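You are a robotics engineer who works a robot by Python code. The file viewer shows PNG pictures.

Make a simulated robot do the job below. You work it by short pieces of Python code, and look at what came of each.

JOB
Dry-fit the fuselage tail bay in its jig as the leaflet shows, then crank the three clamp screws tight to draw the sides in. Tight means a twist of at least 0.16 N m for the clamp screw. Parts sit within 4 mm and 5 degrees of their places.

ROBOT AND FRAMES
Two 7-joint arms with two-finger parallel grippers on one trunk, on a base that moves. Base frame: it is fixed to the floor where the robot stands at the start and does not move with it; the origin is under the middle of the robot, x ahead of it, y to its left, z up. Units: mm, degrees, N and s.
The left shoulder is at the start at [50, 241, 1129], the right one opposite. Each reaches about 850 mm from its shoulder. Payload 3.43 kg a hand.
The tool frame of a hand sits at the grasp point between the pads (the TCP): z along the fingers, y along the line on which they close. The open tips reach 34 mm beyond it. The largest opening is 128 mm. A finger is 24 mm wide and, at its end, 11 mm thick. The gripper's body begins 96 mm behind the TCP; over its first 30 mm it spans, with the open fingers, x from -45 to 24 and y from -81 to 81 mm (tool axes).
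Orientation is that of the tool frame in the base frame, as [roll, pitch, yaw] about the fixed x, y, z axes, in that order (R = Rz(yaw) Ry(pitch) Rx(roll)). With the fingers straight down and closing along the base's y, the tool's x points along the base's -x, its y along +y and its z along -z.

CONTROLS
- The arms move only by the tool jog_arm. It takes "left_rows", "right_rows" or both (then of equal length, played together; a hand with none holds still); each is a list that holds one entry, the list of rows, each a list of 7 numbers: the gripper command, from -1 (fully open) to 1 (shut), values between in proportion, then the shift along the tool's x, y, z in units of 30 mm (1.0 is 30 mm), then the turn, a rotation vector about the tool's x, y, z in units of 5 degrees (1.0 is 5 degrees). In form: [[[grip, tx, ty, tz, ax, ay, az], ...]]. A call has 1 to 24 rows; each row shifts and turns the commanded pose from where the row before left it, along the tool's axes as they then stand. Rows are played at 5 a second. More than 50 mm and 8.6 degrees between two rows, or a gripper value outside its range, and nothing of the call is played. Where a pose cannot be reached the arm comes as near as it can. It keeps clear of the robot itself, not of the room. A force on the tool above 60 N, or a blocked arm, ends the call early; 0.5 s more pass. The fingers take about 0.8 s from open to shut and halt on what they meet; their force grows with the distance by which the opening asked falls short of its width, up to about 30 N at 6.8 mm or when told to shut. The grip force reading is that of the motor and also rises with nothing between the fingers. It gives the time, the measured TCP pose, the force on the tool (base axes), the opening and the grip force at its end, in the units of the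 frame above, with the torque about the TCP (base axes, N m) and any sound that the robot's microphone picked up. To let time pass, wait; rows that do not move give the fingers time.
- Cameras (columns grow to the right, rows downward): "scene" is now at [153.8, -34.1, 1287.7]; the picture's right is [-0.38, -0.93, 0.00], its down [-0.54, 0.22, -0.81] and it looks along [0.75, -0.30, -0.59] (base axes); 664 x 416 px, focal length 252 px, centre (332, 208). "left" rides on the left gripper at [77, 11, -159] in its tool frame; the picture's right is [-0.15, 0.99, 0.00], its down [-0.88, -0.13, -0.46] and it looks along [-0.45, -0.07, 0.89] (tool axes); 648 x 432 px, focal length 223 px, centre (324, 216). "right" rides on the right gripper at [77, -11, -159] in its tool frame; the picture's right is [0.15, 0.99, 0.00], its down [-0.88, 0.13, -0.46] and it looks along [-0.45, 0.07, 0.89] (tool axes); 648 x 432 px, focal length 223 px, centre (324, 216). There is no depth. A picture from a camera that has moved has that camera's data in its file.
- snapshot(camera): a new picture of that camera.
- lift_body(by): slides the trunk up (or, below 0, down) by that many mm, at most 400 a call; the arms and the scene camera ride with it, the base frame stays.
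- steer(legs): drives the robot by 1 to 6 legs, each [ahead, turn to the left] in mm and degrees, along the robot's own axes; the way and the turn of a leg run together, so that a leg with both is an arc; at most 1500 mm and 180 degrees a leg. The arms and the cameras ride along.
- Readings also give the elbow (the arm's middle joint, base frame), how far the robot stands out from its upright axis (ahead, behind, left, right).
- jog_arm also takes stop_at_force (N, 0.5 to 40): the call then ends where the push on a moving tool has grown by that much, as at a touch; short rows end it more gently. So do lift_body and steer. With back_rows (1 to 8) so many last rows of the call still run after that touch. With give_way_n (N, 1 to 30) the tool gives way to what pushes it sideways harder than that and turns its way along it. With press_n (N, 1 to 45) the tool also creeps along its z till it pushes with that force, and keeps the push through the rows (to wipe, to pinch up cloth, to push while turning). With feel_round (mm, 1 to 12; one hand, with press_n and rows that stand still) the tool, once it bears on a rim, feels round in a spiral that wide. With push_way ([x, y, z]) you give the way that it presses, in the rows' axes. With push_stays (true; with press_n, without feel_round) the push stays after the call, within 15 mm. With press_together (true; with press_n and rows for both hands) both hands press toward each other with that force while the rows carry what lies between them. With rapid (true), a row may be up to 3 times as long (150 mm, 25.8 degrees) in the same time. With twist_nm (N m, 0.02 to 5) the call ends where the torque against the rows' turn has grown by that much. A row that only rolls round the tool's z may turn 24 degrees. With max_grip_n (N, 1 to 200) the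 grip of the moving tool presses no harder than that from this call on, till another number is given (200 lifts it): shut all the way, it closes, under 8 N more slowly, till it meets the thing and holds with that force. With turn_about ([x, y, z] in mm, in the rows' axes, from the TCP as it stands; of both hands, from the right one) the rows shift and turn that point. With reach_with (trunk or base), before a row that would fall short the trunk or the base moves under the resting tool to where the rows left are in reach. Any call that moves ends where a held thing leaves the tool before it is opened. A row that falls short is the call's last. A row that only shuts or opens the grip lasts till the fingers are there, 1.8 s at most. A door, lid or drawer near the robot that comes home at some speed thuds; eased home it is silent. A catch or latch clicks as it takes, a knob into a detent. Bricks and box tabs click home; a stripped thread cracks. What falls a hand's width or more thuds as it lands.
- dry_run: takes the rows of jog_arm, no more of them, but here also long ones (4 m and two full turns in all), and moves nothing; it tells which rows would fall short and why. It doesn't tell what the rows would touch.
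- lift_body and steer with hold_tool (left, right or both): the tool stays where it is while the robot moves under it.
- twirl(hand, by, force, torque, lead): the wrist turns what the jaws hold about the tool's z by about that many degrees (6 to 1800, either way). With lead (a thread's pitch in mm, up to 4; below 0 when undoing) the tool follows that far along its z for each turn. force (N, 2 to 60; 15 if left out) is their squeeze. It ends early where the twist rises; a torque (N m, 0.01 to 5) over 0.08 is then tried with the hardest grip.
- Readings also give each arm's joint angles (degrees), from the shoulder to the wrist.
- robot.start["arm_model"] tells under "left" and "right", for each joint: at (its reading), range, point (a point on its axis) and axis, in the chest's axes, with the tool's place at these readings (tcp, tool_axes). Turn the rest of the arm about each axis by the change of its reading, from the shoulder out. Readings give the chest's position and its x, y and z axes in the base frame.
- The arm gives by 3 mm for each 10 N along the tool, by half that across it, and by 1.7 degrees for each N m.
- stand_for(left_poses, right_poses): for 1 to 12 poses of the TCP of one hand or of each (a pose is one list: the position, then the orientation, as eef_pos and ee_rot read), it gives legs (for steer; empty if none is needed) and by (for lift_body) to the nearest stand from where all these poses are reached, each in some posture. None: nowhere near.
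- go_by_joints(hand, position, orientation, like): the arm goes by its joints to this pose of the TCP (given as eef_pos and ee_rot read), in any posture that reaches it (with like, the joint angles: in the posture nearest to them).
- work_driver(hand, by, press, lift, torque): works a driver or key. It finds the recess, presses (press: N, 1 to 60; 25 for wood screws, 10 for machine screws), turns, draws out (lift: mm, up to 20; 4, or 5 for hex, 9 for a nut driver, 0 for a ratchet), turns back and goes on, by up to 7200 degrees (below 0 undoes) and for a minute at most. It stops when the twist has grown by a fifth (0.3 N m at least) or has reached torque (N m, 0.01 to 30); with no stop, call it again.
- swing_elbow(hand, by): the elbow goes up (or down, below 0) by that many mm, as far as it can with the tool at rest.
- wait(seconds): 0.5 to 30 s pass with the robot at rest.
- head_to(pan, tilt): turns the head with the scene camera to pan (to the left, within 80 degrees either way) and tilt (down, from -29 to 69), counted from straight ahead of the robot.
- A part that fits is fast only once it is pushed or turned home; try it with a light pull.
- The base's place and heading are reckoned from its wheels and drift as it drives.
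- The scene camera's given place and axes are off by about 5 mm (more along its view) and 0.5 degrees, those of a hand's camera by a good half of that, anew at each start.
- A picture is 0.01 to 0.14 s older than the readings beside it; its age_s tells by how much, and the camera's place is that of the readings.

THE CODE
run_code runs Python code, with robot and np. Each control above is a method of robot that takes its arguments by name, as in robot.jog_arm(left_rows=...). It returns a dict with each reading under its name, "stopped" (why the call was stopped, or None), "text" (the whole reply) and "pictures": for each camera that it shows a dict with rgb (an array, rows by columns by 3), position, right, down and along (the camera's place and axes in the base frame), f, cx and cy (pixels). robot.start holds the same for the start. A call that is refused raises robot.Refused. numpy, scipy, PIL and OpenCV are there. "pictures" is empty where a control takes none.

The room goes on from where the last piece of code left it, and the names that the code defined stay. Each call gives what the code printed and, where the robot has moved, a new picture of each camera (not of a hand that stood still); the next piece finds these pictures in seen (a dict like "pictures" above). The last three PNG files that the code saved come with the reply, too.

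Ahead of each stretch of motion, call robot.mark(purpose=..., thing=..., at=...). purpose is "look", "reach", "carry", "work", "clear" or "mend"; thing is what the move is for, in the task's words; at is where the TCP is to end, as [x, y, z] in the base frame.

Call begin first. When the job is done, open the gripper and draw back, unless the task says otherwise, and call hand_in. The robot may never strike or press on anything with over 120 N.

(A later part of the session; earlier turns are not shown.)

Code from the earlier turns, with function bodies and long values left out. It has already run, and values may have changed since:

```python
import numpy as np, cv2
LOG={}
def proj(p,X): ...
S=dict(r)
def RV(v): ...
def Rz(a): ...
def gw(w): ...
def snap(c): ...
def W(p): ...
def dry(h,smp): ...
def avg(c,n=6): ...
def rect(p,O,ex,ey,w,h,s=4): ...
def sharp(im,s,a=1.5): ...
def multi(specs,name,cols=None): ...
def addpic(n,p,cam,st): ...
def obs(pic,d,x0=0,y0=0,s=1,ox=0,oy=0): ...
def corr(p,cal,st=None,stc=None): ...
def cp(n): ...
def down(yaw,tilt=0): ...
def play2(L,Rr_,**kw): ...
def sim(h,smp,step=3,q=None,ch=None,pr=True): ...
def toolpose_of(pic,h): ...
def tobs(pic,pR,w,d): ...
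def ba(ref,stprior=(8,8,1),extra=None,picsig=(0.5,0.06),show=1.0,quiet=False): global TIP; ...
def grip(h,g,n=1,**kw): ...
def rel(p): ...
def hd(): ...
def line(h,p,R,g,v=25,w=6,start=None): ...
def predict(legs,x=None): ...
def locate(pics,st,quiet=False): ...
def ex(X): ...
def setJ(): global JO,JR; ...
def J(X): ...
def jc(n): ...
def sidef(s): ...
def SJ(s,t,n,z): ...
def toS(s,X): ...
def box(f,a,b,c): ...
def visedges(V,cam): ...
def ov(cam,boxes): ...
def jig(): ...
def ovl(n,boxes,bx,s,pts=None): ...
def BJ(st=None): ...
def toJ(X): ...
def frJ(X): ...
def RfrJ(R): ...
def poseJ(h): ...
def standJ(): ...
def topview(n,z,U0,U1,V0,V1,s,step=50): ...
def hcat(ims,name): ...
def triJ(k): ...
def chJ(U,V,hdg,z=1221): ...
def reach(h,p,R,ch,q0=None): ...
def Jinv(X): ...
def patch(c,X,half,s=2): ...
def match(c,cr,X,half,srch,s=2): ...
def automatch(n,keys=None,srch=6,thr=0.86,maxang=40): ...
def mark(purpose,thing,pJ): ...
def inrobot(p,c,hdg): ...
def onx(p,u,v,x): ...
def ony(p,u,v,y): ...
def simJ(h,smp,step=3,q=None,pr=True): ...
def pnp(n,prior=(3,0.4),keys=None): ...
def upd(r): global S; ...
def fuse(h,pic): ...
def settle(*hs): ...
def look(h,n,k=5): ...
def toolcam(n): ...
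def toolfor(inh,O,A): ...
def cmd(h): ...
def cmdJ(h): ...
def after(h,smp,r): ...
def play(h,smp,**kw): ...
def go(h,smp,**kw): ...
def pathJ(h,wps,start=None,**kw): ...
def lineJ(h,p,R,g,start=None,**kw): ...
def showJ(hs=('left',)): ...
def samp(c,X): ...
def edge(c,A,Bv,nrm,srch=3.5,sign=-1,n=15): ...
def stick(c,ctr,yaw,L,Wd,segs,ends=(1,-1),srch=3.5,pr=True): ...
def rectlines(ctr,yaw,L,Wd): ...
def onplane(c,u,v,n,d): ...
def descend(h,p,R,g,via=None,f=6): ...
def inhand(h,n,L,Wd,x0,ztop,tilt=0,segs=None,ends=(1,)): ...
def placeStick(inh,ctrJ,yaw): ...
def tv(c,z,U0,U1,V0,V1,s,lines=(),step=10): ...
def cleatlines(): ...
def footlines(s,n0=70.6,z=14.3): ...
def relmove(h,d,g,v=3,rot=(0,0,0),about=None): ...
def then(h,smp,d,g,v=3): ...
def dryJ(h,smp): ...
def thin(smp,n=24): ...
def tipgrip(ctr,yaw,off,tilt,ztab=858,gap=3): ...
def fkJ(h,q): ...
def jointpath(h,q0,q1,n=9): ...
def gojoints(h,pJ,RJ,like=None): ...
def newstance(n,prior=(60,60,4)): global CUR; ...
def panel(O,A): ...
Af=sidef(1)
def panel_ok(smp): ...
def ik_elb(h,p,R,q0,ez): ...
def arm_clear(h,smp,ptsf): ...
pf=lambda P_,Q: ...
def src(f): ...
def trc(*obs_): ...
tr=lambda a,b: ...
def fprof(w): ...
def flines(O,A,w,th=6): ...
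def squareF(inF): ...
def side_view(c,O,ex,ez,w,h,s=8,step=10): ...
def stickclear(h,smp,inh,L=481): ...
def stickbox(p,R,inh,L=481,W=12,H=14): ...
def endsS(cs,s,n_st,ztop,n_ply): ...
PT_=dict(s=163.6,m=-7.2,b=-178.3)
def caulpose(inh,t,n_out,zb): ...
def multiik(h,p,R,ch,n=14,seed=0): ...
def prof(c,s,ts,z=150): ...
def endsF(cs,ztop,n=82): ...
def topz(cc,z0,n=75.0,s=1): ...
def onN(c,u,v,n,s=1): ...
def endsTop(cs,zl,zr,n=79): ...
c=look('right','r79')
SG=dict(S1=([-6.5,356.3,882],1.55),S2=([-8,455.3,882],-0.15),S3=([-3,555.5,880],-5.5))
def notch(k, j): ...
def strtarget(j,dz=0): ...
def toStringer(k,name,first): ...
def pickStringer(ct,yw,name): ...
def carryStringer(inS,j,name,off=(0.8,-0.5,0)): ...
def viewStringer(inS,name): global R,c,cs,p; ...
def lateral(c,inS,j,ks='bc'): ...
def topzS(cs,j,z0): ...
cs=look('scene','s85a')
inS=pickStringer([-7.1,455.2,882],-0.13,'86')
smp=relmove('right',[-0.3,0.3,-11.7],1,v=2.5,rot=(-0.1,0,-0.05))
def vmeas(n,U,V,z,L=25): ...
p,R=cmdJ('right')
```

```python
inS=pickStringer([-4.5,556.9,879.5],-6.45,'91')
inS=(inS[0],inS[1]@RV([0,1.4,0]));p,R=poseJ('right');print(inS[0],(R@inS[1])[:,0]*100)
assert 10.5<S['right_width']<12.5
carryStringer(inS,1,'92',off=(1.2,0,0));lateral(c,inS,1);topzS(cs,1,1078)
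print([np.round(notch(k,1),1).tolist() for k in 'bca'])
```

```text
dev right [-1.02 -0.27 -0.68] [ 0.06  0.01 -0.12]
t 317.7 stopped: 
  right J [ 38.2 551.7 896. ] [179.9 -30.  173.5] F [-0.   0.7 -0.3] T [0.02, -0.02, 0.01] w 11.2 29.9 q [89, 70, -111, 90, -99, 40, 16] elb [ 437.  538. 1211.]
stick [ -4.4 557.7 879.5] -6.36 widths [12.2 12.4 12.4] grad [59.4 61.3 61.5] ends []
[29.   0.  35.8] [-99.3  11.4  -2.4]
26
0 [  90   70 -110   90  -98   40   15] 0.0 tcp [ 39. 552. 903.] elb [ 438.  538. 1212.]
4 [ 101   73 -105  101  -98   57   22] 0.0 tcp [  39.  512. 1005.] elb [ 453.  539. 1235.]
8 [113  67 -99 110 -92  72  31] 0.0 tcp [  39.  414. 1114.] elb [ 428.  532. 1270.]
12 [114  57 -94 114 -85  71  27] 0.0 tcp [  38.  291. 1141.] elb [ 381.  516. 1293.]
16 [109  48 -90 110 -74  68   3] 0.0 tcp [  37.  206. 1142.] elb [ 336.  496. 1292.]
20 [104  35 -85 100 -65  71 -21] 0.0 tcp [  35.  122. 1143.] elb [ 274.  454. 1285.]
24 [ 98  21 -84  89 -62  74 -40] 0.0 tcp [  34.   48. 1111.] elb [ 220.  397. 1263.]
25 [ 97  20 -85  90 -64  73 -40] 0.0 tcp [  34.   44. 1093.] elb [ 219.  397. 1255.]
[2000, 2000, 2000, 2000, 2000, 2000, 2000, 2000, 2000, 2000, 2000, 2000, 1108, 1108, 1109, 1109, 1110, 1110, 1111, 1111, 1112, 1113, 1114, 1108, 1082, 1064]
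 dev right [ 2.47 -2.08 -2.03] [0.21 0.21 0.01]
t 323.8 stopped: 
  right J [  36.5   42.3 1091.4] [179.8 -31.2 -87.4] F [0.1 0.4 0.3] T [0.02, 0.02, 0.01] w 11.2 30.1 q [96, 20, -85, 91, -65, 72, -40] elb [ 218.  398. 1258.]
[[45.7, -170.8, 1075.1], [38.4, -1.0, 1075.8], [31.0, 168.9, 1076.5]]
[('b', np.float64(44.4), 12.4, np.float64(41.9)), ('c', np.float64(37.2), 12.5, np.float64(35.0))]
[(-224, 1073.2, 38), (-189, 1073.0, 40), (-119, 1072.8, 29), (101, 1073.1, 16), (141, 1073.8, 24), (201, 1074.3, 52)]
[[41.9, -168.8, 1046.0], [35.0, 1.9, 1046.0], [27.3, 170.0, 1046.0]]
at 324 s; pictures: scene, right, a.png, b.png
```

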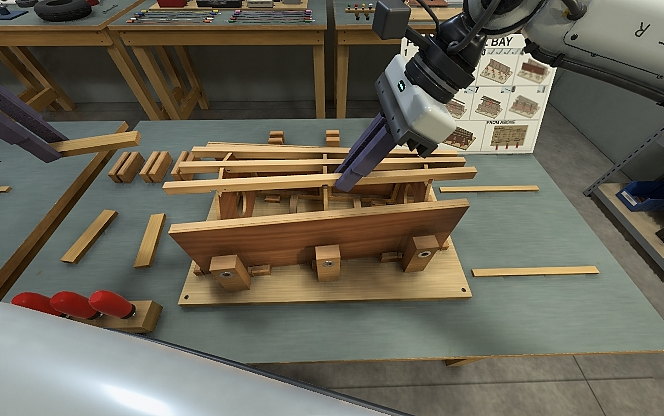

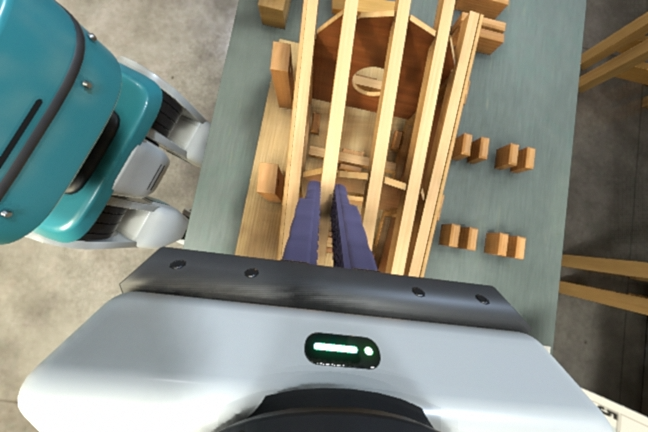

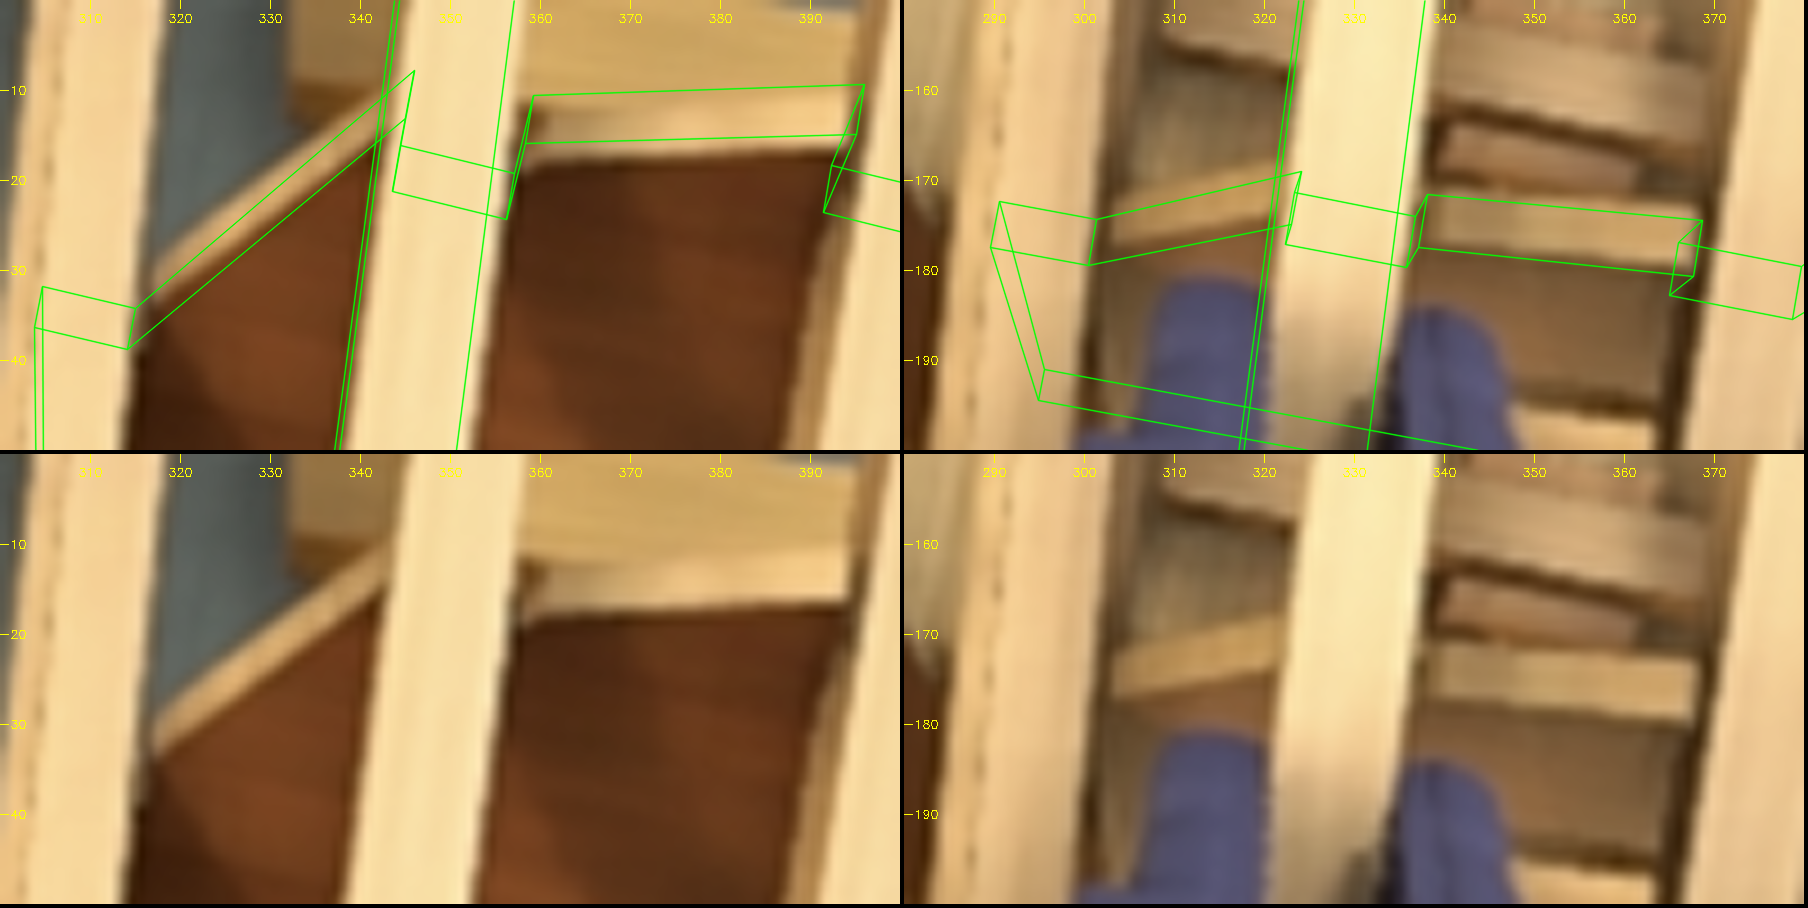

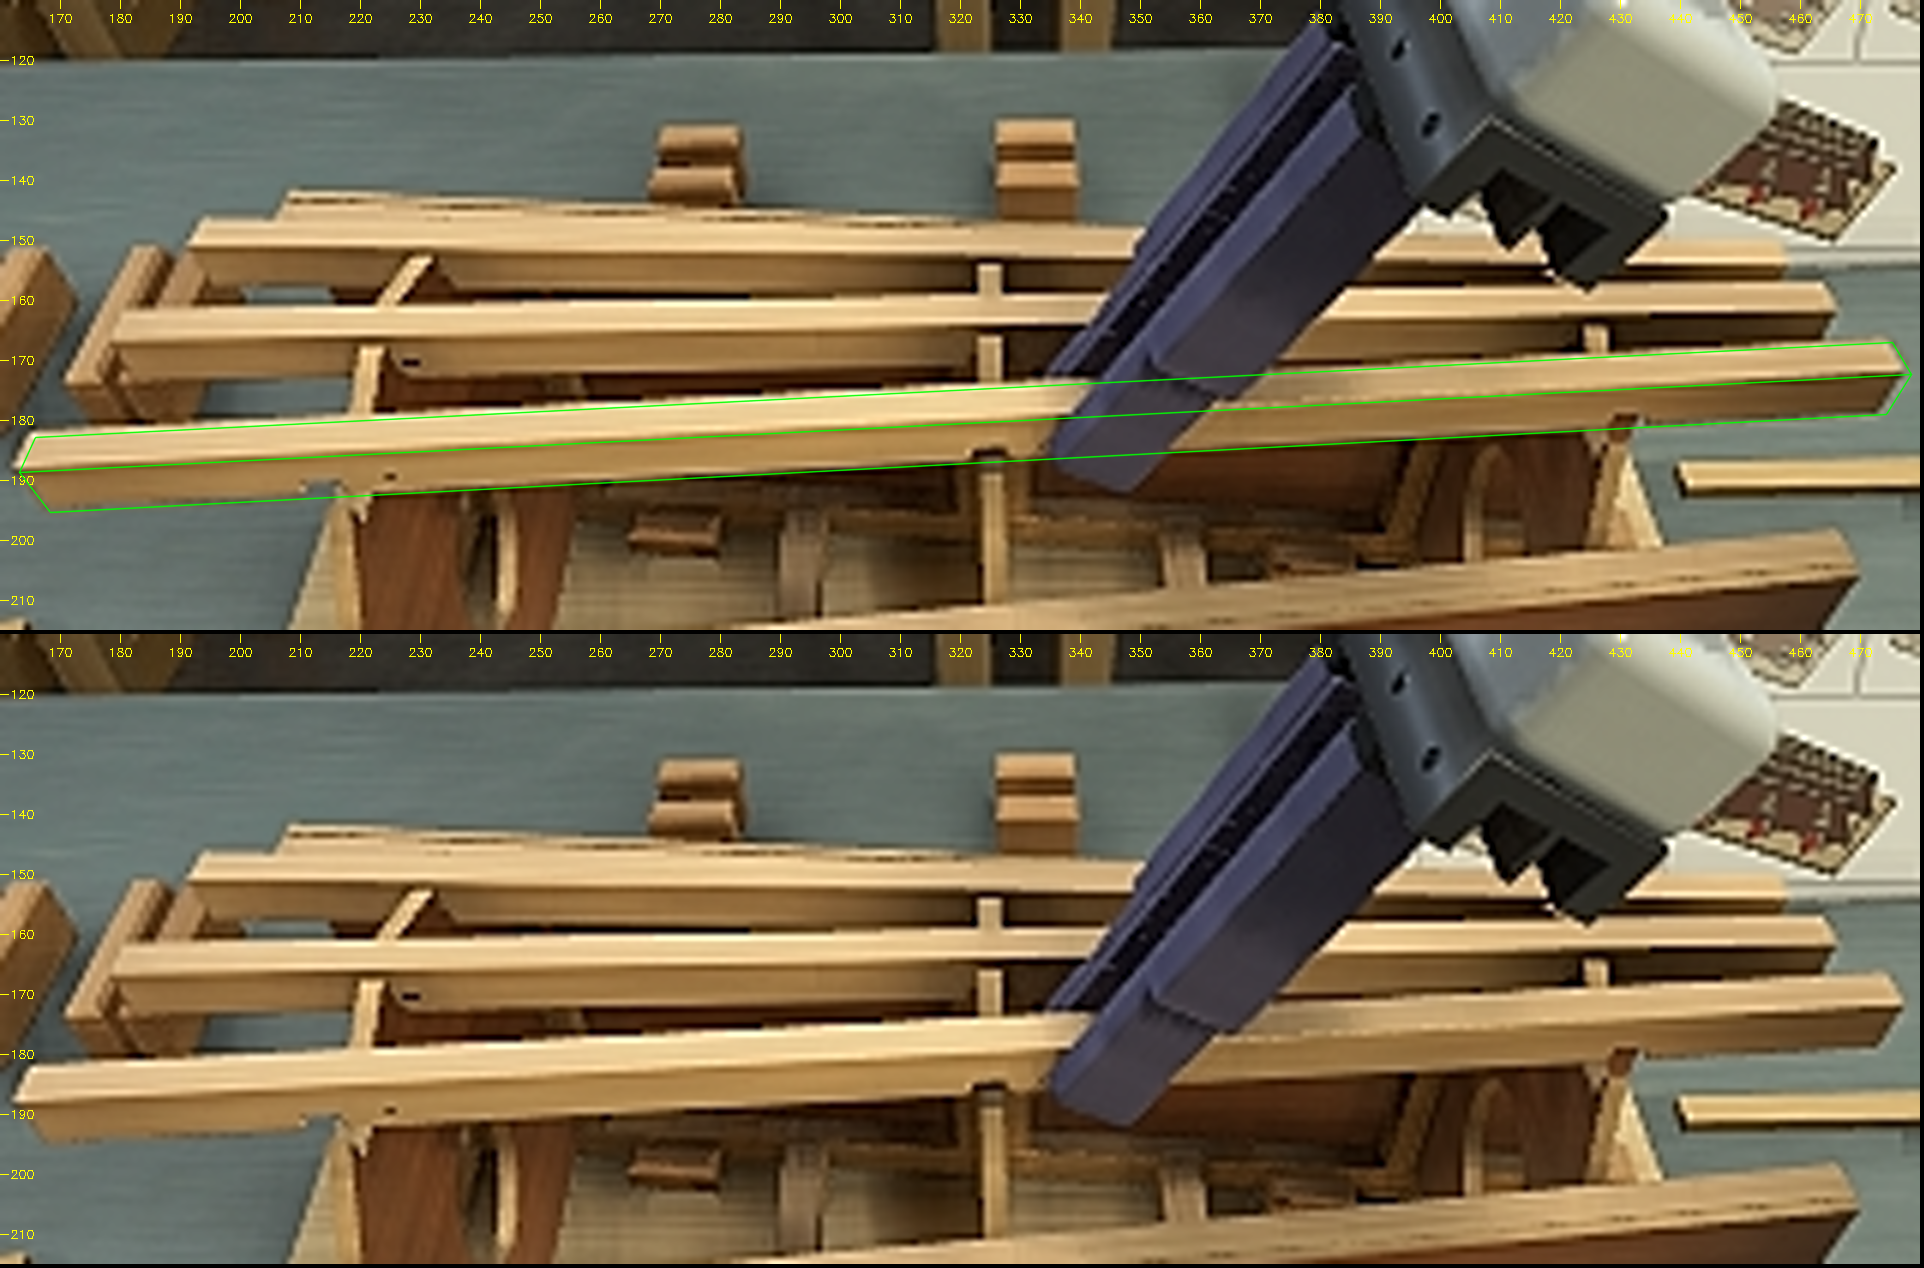

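```python
smp=relmove('right',[-1.7,-0.2,-8.5],1,v=2.6,rot=(-0.1,0,-0.05))
go('right',smp);showJ(('right',));viewStringer(inS,'93');lateral(c,inS,1)
```

```text
dev right [ 0.17 -0.59 -1.38] [0.29 0.13 0.11]
t 325.1 stopped: 
  right J [  33.4   42.9 1082.9] [179.8 -31.1 -87.3] F [-0.4  0.2 -1.1] T [0.01, 0.0, 0.01] w 11.2 30.4 q [95, 20, -86, 90, -66, 72, -40] elb [ 216.  398. 1251.]
[[42.8, -170.2, 1066.4], [35.3, -0.4, 1067.2], [27.7, 169.4, 1068.0]]
[('b', np.float64(41.7), 13.1, np.float64(41.9)), ('c', np.float64(34.1), 12.5, np.float64(35.0))]
at 325 s; pictures: scene, right, a.png, b.png
```

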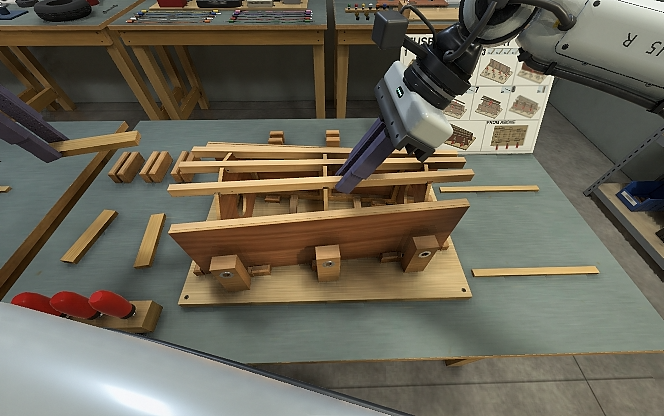

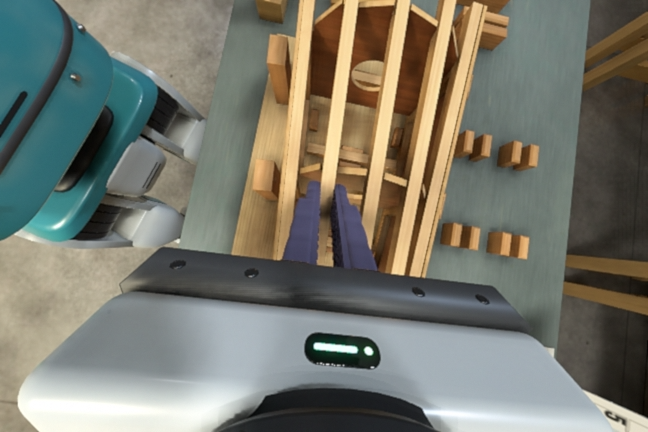

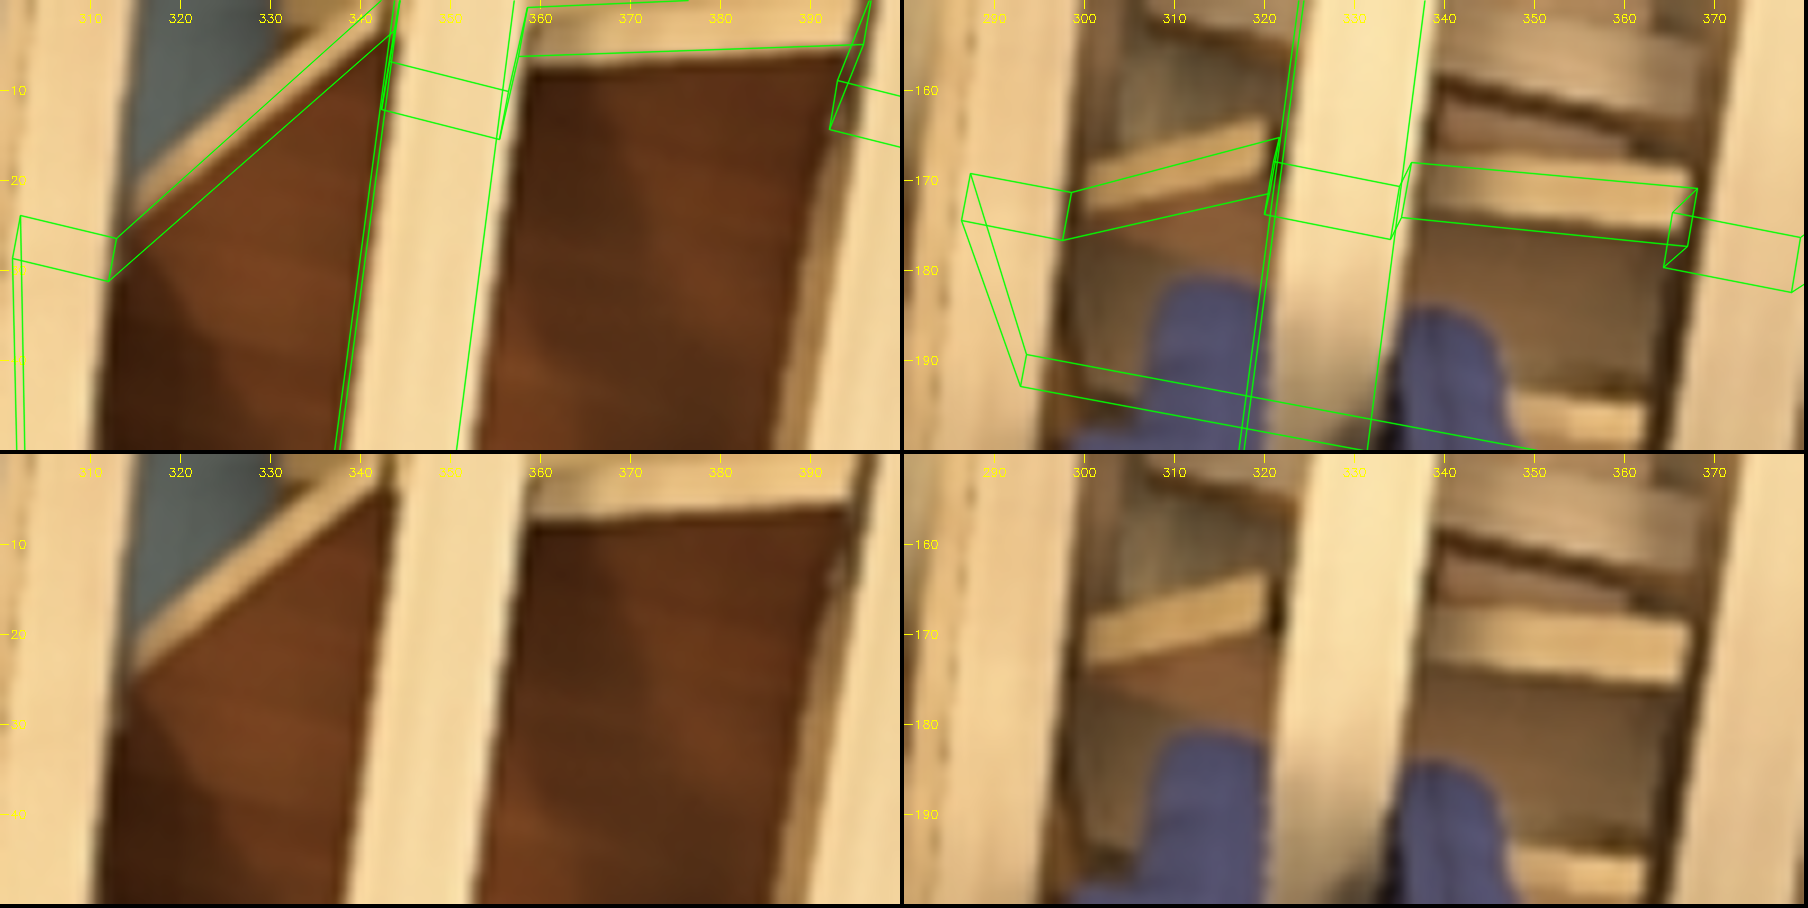

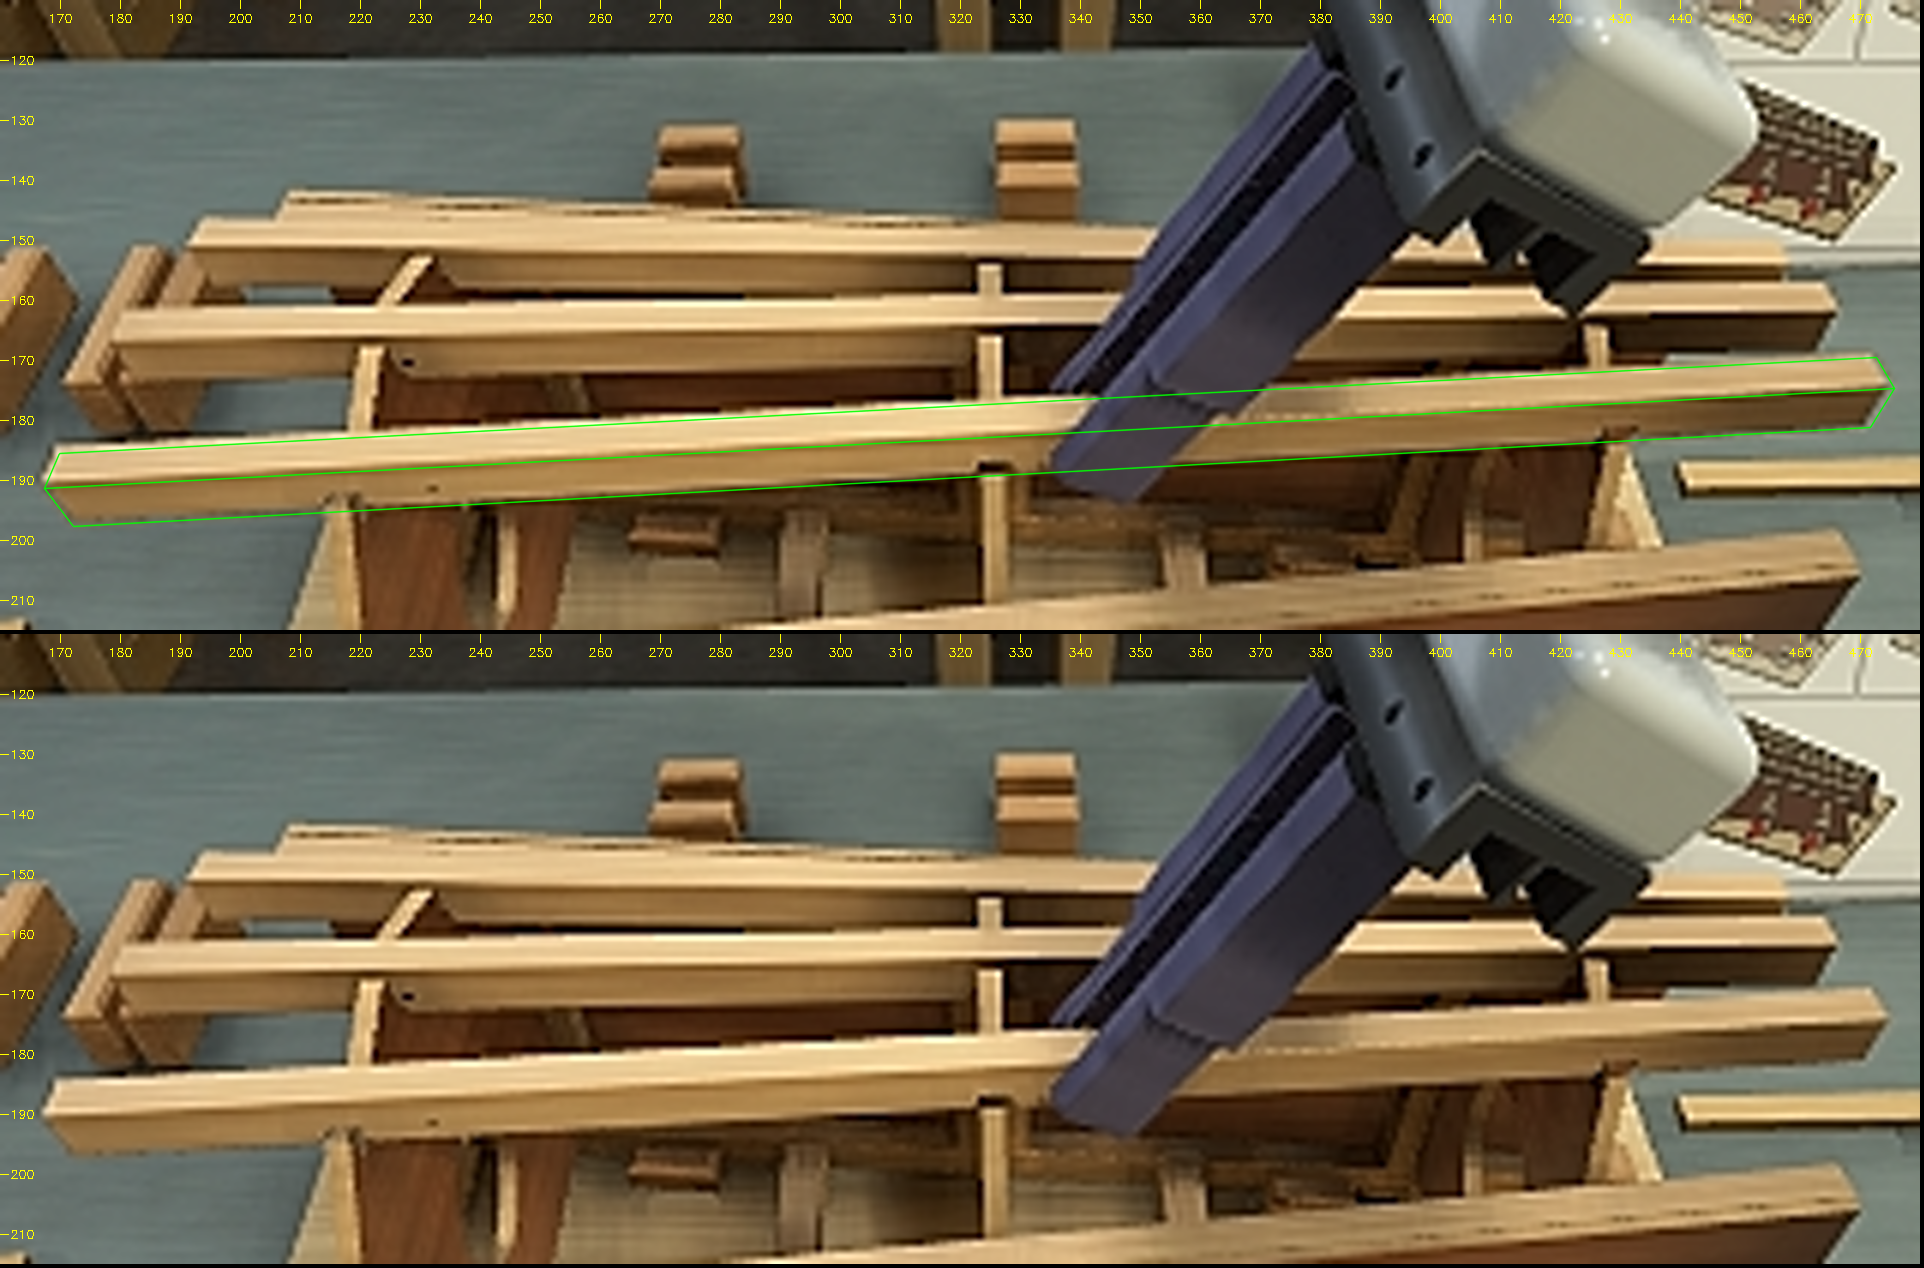

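```python
smp=relmove('right',[0.8,-0.5,-1],1,v=1.4,rot=(-0.12,0,-0.04))
smp=then('right',smp,[0,0,-10.3],1,v=2.6)
go('right',smp,stop_at_force=4);showJ(('right',));viewStringer(inS,'94');lateral(c,inS,1);topzS(cs,1,1058)
```

```text
dev right [ 0.86  1.06 -0.18] [-0.11  0.04  0.14]
t 326.4 stopped: 
  right J [  34.9   43.8 1072.3] [179.8 -31.6 -87.3] F [-0.1 -0.4 -0.7] T [0.02, 0.0, -0.01] w 11.2 30.3 q [94, 21, -86, 91, -66, 70, -41] elb [ 220.  401. 1247.]
[[44.5, -169.4, 1057.4], [36.8, 0.4, 1056.9], [29.2, 170.3, 1056.5]]
[('b', np.float64(43.1), 13.0, np.float64(41.9)), ('c', np.float64(35.7), 12.7, np.float64(35.0))]
[(-224, 1058.0, 36), (-189, 1058.0, 33), (-119, 1057.6, 26), (101, 1056.4, 21), (141, 1056.1, 30), (201, 1056.5, 52)]
at 326 s; pictures: scene, right, a.png, b.png
```

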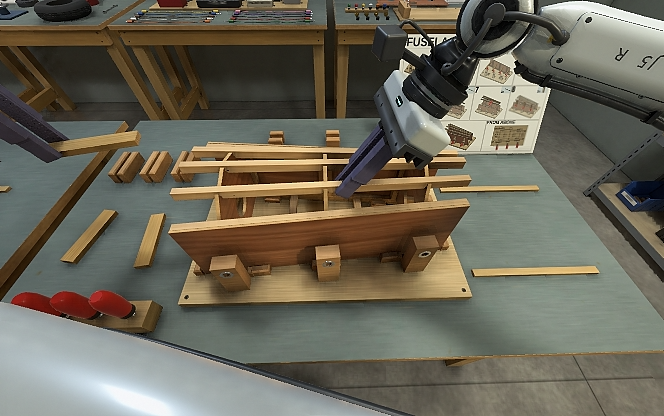

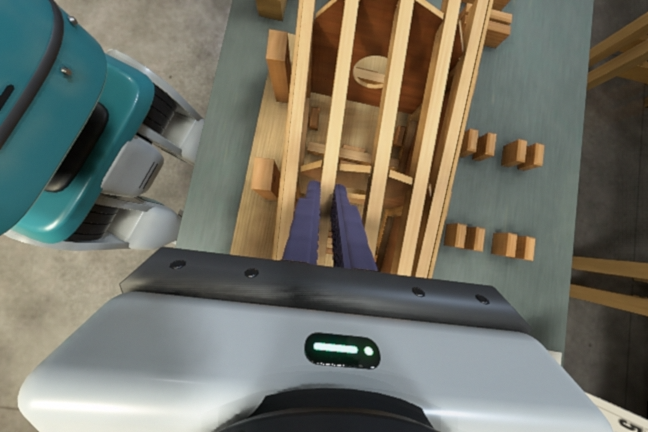

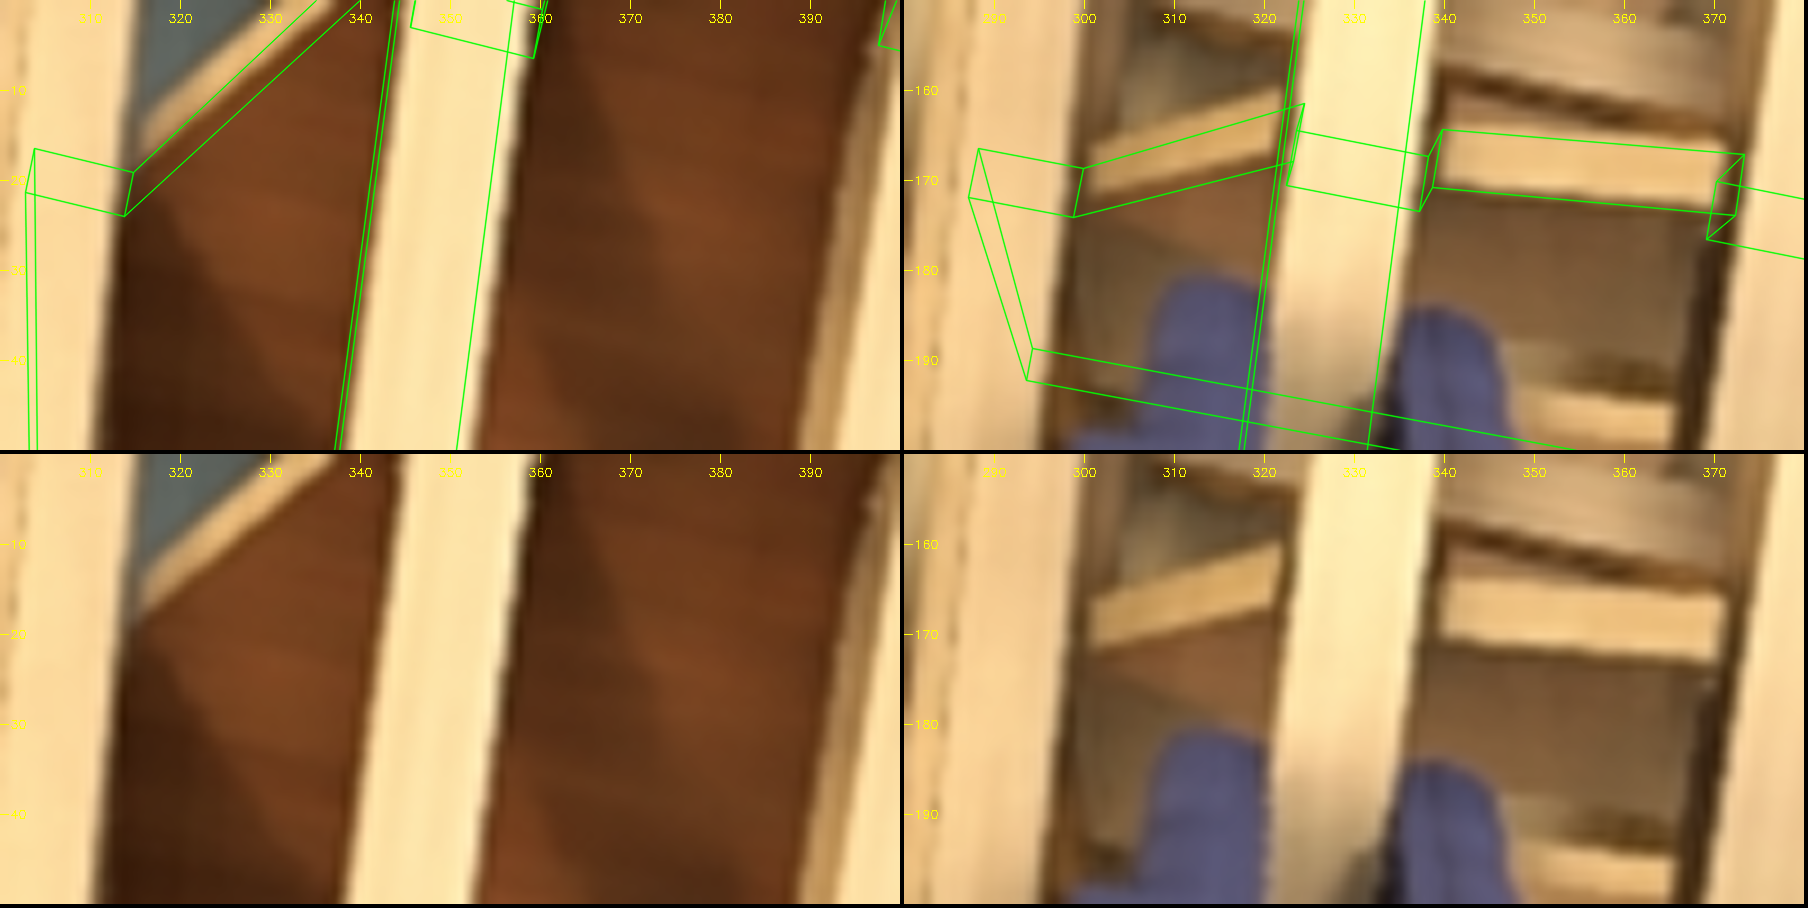

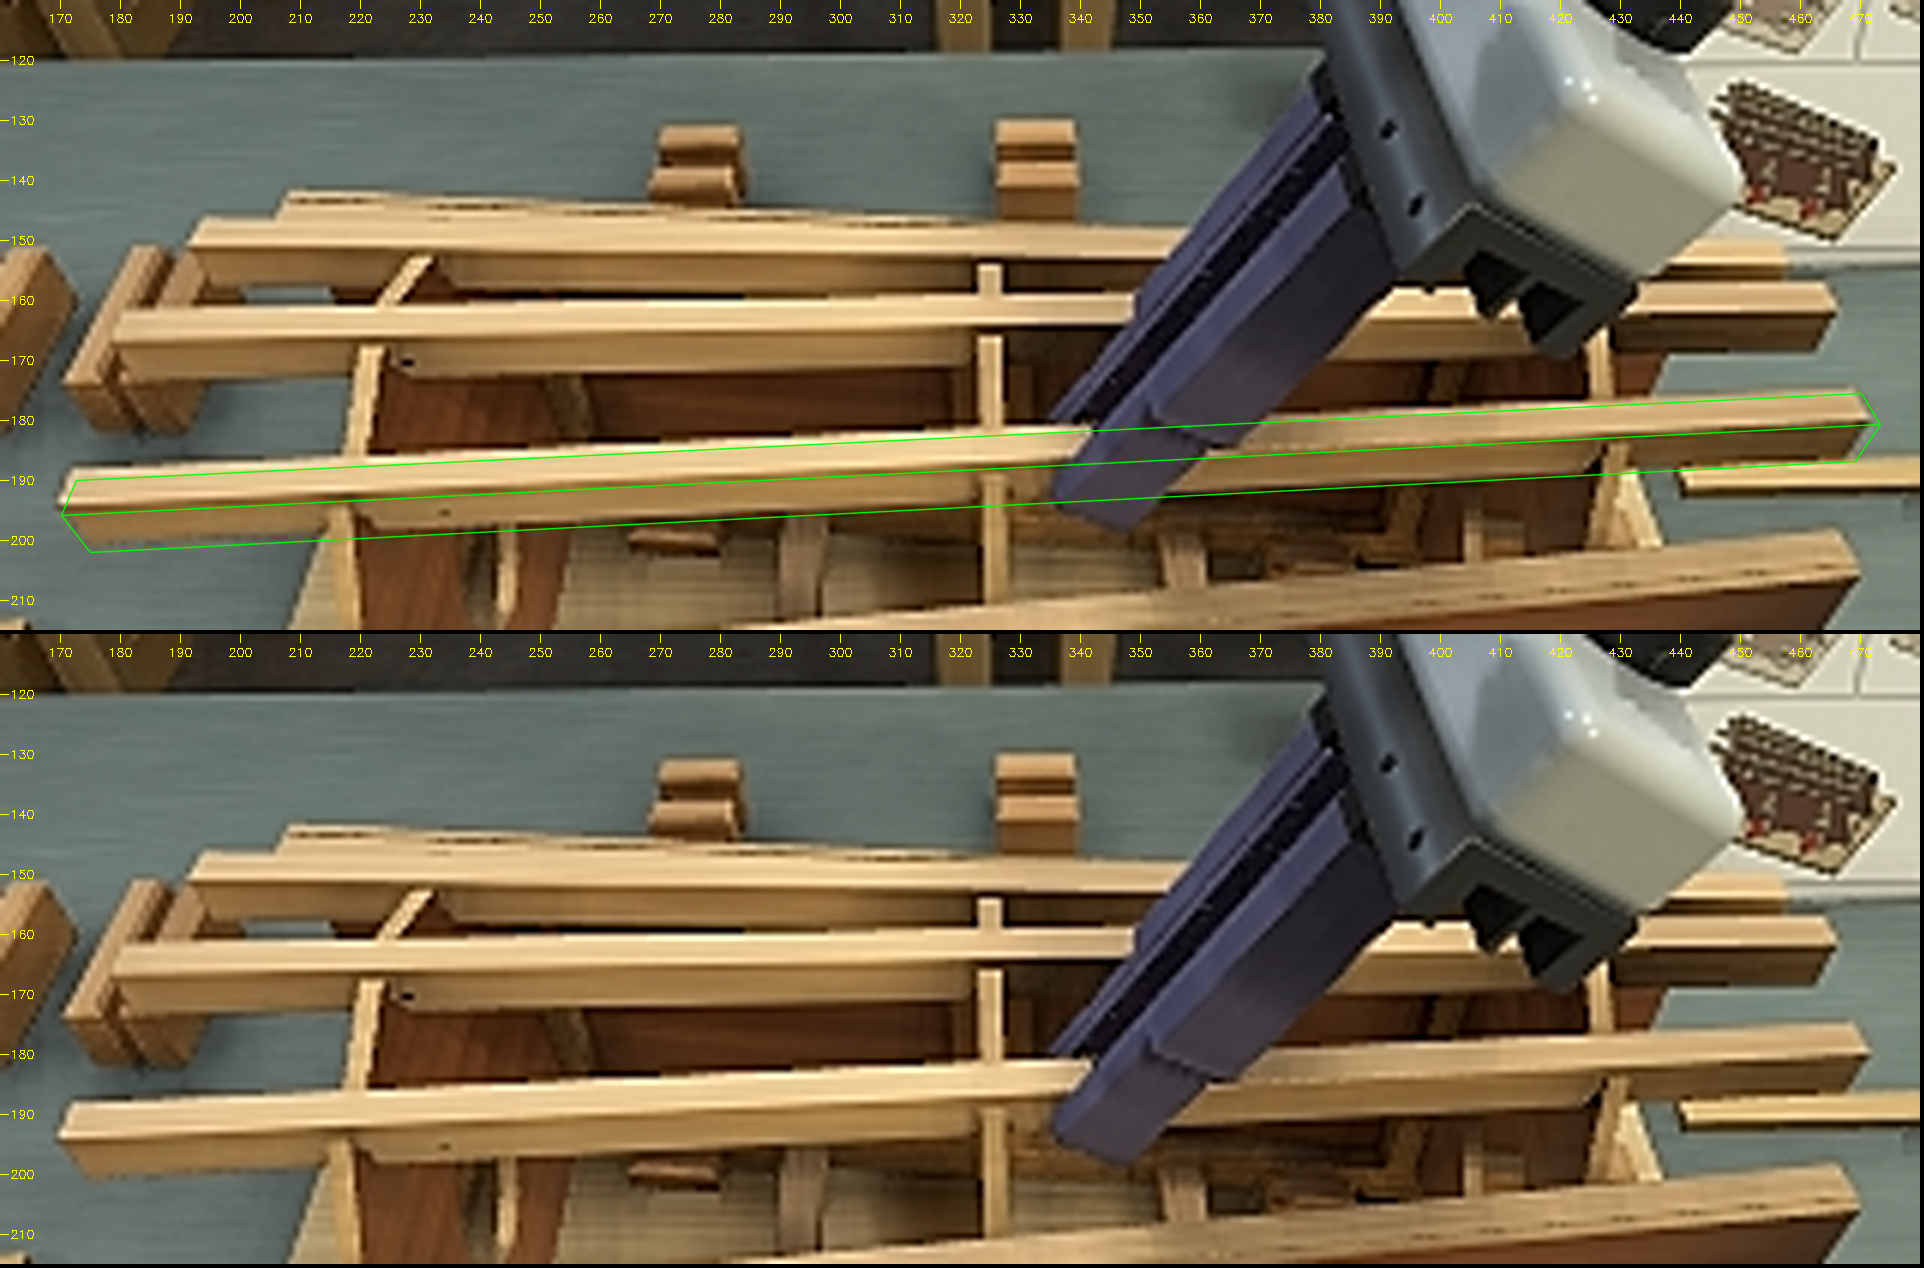

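```python
p,R=cmdJ('right')
mark('clear','stringer',p+[0,10,60])
grip('right',gw(20));cs=look('scene','s95');topzS(cs,1,1056);topzS(cs,0,1066);topzS(cs,-1,1056)
cl=look('left','l95')
multi([(cl,(420,95,530,230),9),(cs,(0,280,170,345),6)],'a.png')
print([k for k in LOG])
```

```text
[(-224, 1055.8, 33), (-189, 1056.1, 31), (-119, 1056.3, 34), (101, 1055.7, 17), (141, 1056.0, 30), (201, 1056.4, 53)]
[(-224, 1065.8, 25), (-189, 1066.7, 53), (-119, 1067.2, 26), (101, 1073.9, 0), (141, 1066.3, 17), (201, 1067.4, 81)]
[(-224, 1055.8, 49), (-189, 1056.4, 52), (-119, 1055.4, 42), (101, 1059.5, 1), (141, 1048.6, 5), (201, 1056.8, 31)]
['s0', 'l0', 'r0', 's1', 's2', 'l2', 'r2', 'l3', 's3', 'r3', 'r4', 's4', 'r5', 'r6', 's7', 'r7', 'l7', 'l8', 's8', 'l9', 'l10', 's10', 's12', 'l12', 'r12', 's13', 'l13', 'r13', 'l14', 'l15', 'l16', 's16', 'l17', 'l18', 'l19', 's19', 'l20', 's20', 'l21', 's21', 'l22', 's22', 'l23', 'l24', 'l25', 's25', 'l26', 'l27', 'l28', 'l29', 'l30', 'l31', 'l32', 'l33', 'l34', 'l35', 's35', 'l36', 'l37', 'l38', 'l39', 'l40', 'l41', 'l42', 's42', 'r43', 's43', 'l43', 'r44', 's44', 'r45', 's45', 'l45', 'r46', 's46', 'r47', 's47', 'l47', 'l48', 'l49', 'l50', 's50', 'r50', 'l51', 's51', 'l52', 'l53', 'l54', 's54', 'l55', 's55', 'l56', 'l57', 'l58', 's58', 'l59', 's59', 'l60', 's60', 'l61', 's61', 'l62', 's62', 'l63', 's63', 'l64', 's64', 'l65', 's65', 'l66', 's66', 'l67', 's67', 'l68', 'l69', 'l70', 's70', 'r70', 'r71', 's71', 'r72', 'r73', 's73', 'r74', 's74', 'l74', 'r75', 's75', 'r76', 's76', 'r77', 's77', 'r78', 's78', 'r79', 's79', 'r80', 's80', 'r81', 'r82', 's82', 'r83', 's83', 'r84', 's84', 's85a', 'r85', 's85', 'r86', 'r87', 's87', 'r88', 's88', 'r89', 's89', 'r90', 's90', 'r91', 'r92', 's92', 'r93', 's93', 'r94', 's94', 's95', 'l95']
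at 327 s; pictures: scene, right
```

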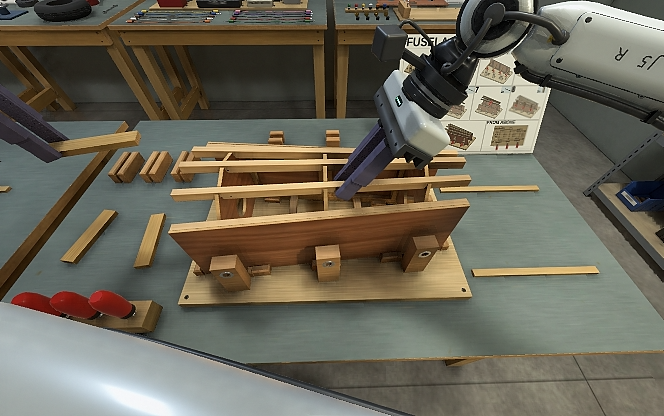

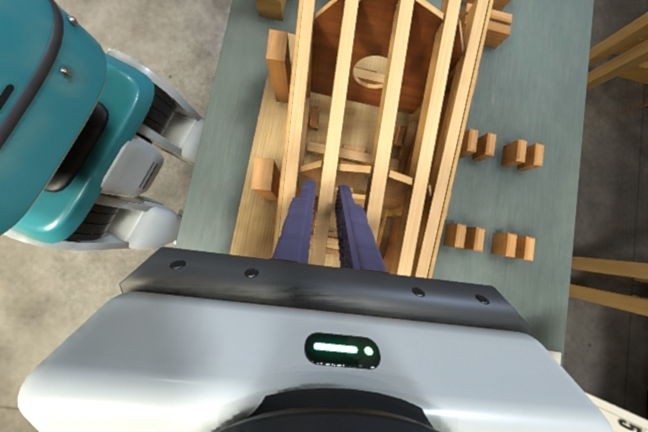

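```python
multi([(cl,(420,95,530,230),8),(cs,(0,280,170,345),6)],'a.png')
# views of the middle pocket, rectified in the side's frame
def sview(n,z,t0,t1,n0,n1,s=8):
    c=jc(n);im=rect(c,SJ(1,t0,n0,z),Af[:,0],Af[:,1],t1-t0,n1-n0,s).copy()
    for t in range((t0//10+1)*10,t1,10): x=int((t-t0)*s);cv2.line(im,(x,0),(x,8),(255,255,0),1);cv2.putText(im,str(t),(x-12,20),0,0.4,(255,255,0),1)
    for u in range((n0//10+1)*10,n1,10): y=int((u-n0)*s);cv2.line(im,(0,y),(8,y),(255,255,0),1);cv2.putText(im,str(u),(10,y+4),0,0.4,(255,255,0),1)
    cv2.putText(im,n+' '+str(np.round(toS(1,c['position'])).astype(int)),(40,im.shape[0]-8),0,0.5,(0,255,255),1)
    return im
cands=[]
for n in LOG:
    if n[0]=='s': continue
    try: c=jc(n)
    except Exception: continue
    for k,t in PT_.items():
        X=SJ(1,t,100,10);d=(X-c['position'])@c['along'];uv=proj(c,X)
        if 50<d and 10<uv[0]<640 and 10<uv[1]<255: cands.append((round(d),n,k,np.round(toS(1,c['position'])).astype(int).tolist(),np.round(uv).astype(int).tolist()))
cands.sort();print(*cands[:30],sep='\n')
```

```text
(177, 'r81', 's', [338, 93, 202], [87, 220])
(197, 'l37', 'm', [-208, -1, 209], [580, 232])
(198, 'l41', 's', [-63, -13, 206], [607, 216])
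(205, 'l40', 's', [-62, -6, 215], [596, 206])
(211, 'l36', 'm', [-206, 1, 223], [561, 226])
(211, 'r85', 's', [441, 95, 243], [14, 214])
(213, 'l26', 's', [91, -32, 193], [429, 235])
(213, 'l27', 's', [92, -32, 193], [429, 235])
(214, 'l41', 'm', [-63, -13, 206], [413, 254])
(217, 'r72', 's', [309, -19, 197], [169, 229])
(220, 'l40', 'm', [-62, -6, 215], [408, 243])
(220, 'r80', 's', [337, 92, 244], [130, 221])
(221, 'l32', 's', [230, 19, 212], [284, 253])
(222, 'l25', 's', [89, -28, 205], [426, 224])
(226, 'l31', 's', [228, 20, 218], [286, 250])
(227, 'l21', 'b', [-36, -104, 302], [90, 23])
(245, 'r71', 'm', [311, -21, 234], [28, 206])
(246, 'l20', 'b', [-37, -103, 322], [110, 32])
(250, 'r71', 's', [311, -21, 234], [186, 213])
(262, 'l63', 'b', [-39, -96, 342], [129, 34])
(263, 'l64', 'b', [-38, -95, 342], [130, 34])
(265, 'l65', 'b', [-40, -95, 342], [132, 36])
(265, 'l66', 'b', [-40, -95, 342], [132, 37])
(284, 'r46', 'm', [38, 79, 306], [335, 140])
(285, 'l62', 'b', [-42, -97, 362], [145, 46])
(296, 'r45', 'm', [34, 80, 320], [335, 141])
(301, 'l21', 'm', [-36, -104, 302], [187, 177])
(307, 'r44', 'm', [38, 78, 330], [335, 141])
(318, 'l18', 'b', [-566, -161, 283], [631, 233])
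(320, 'l20', 'm', [-37, -103, 322], [196, 175])
at 327 s; pictures: a.png
```

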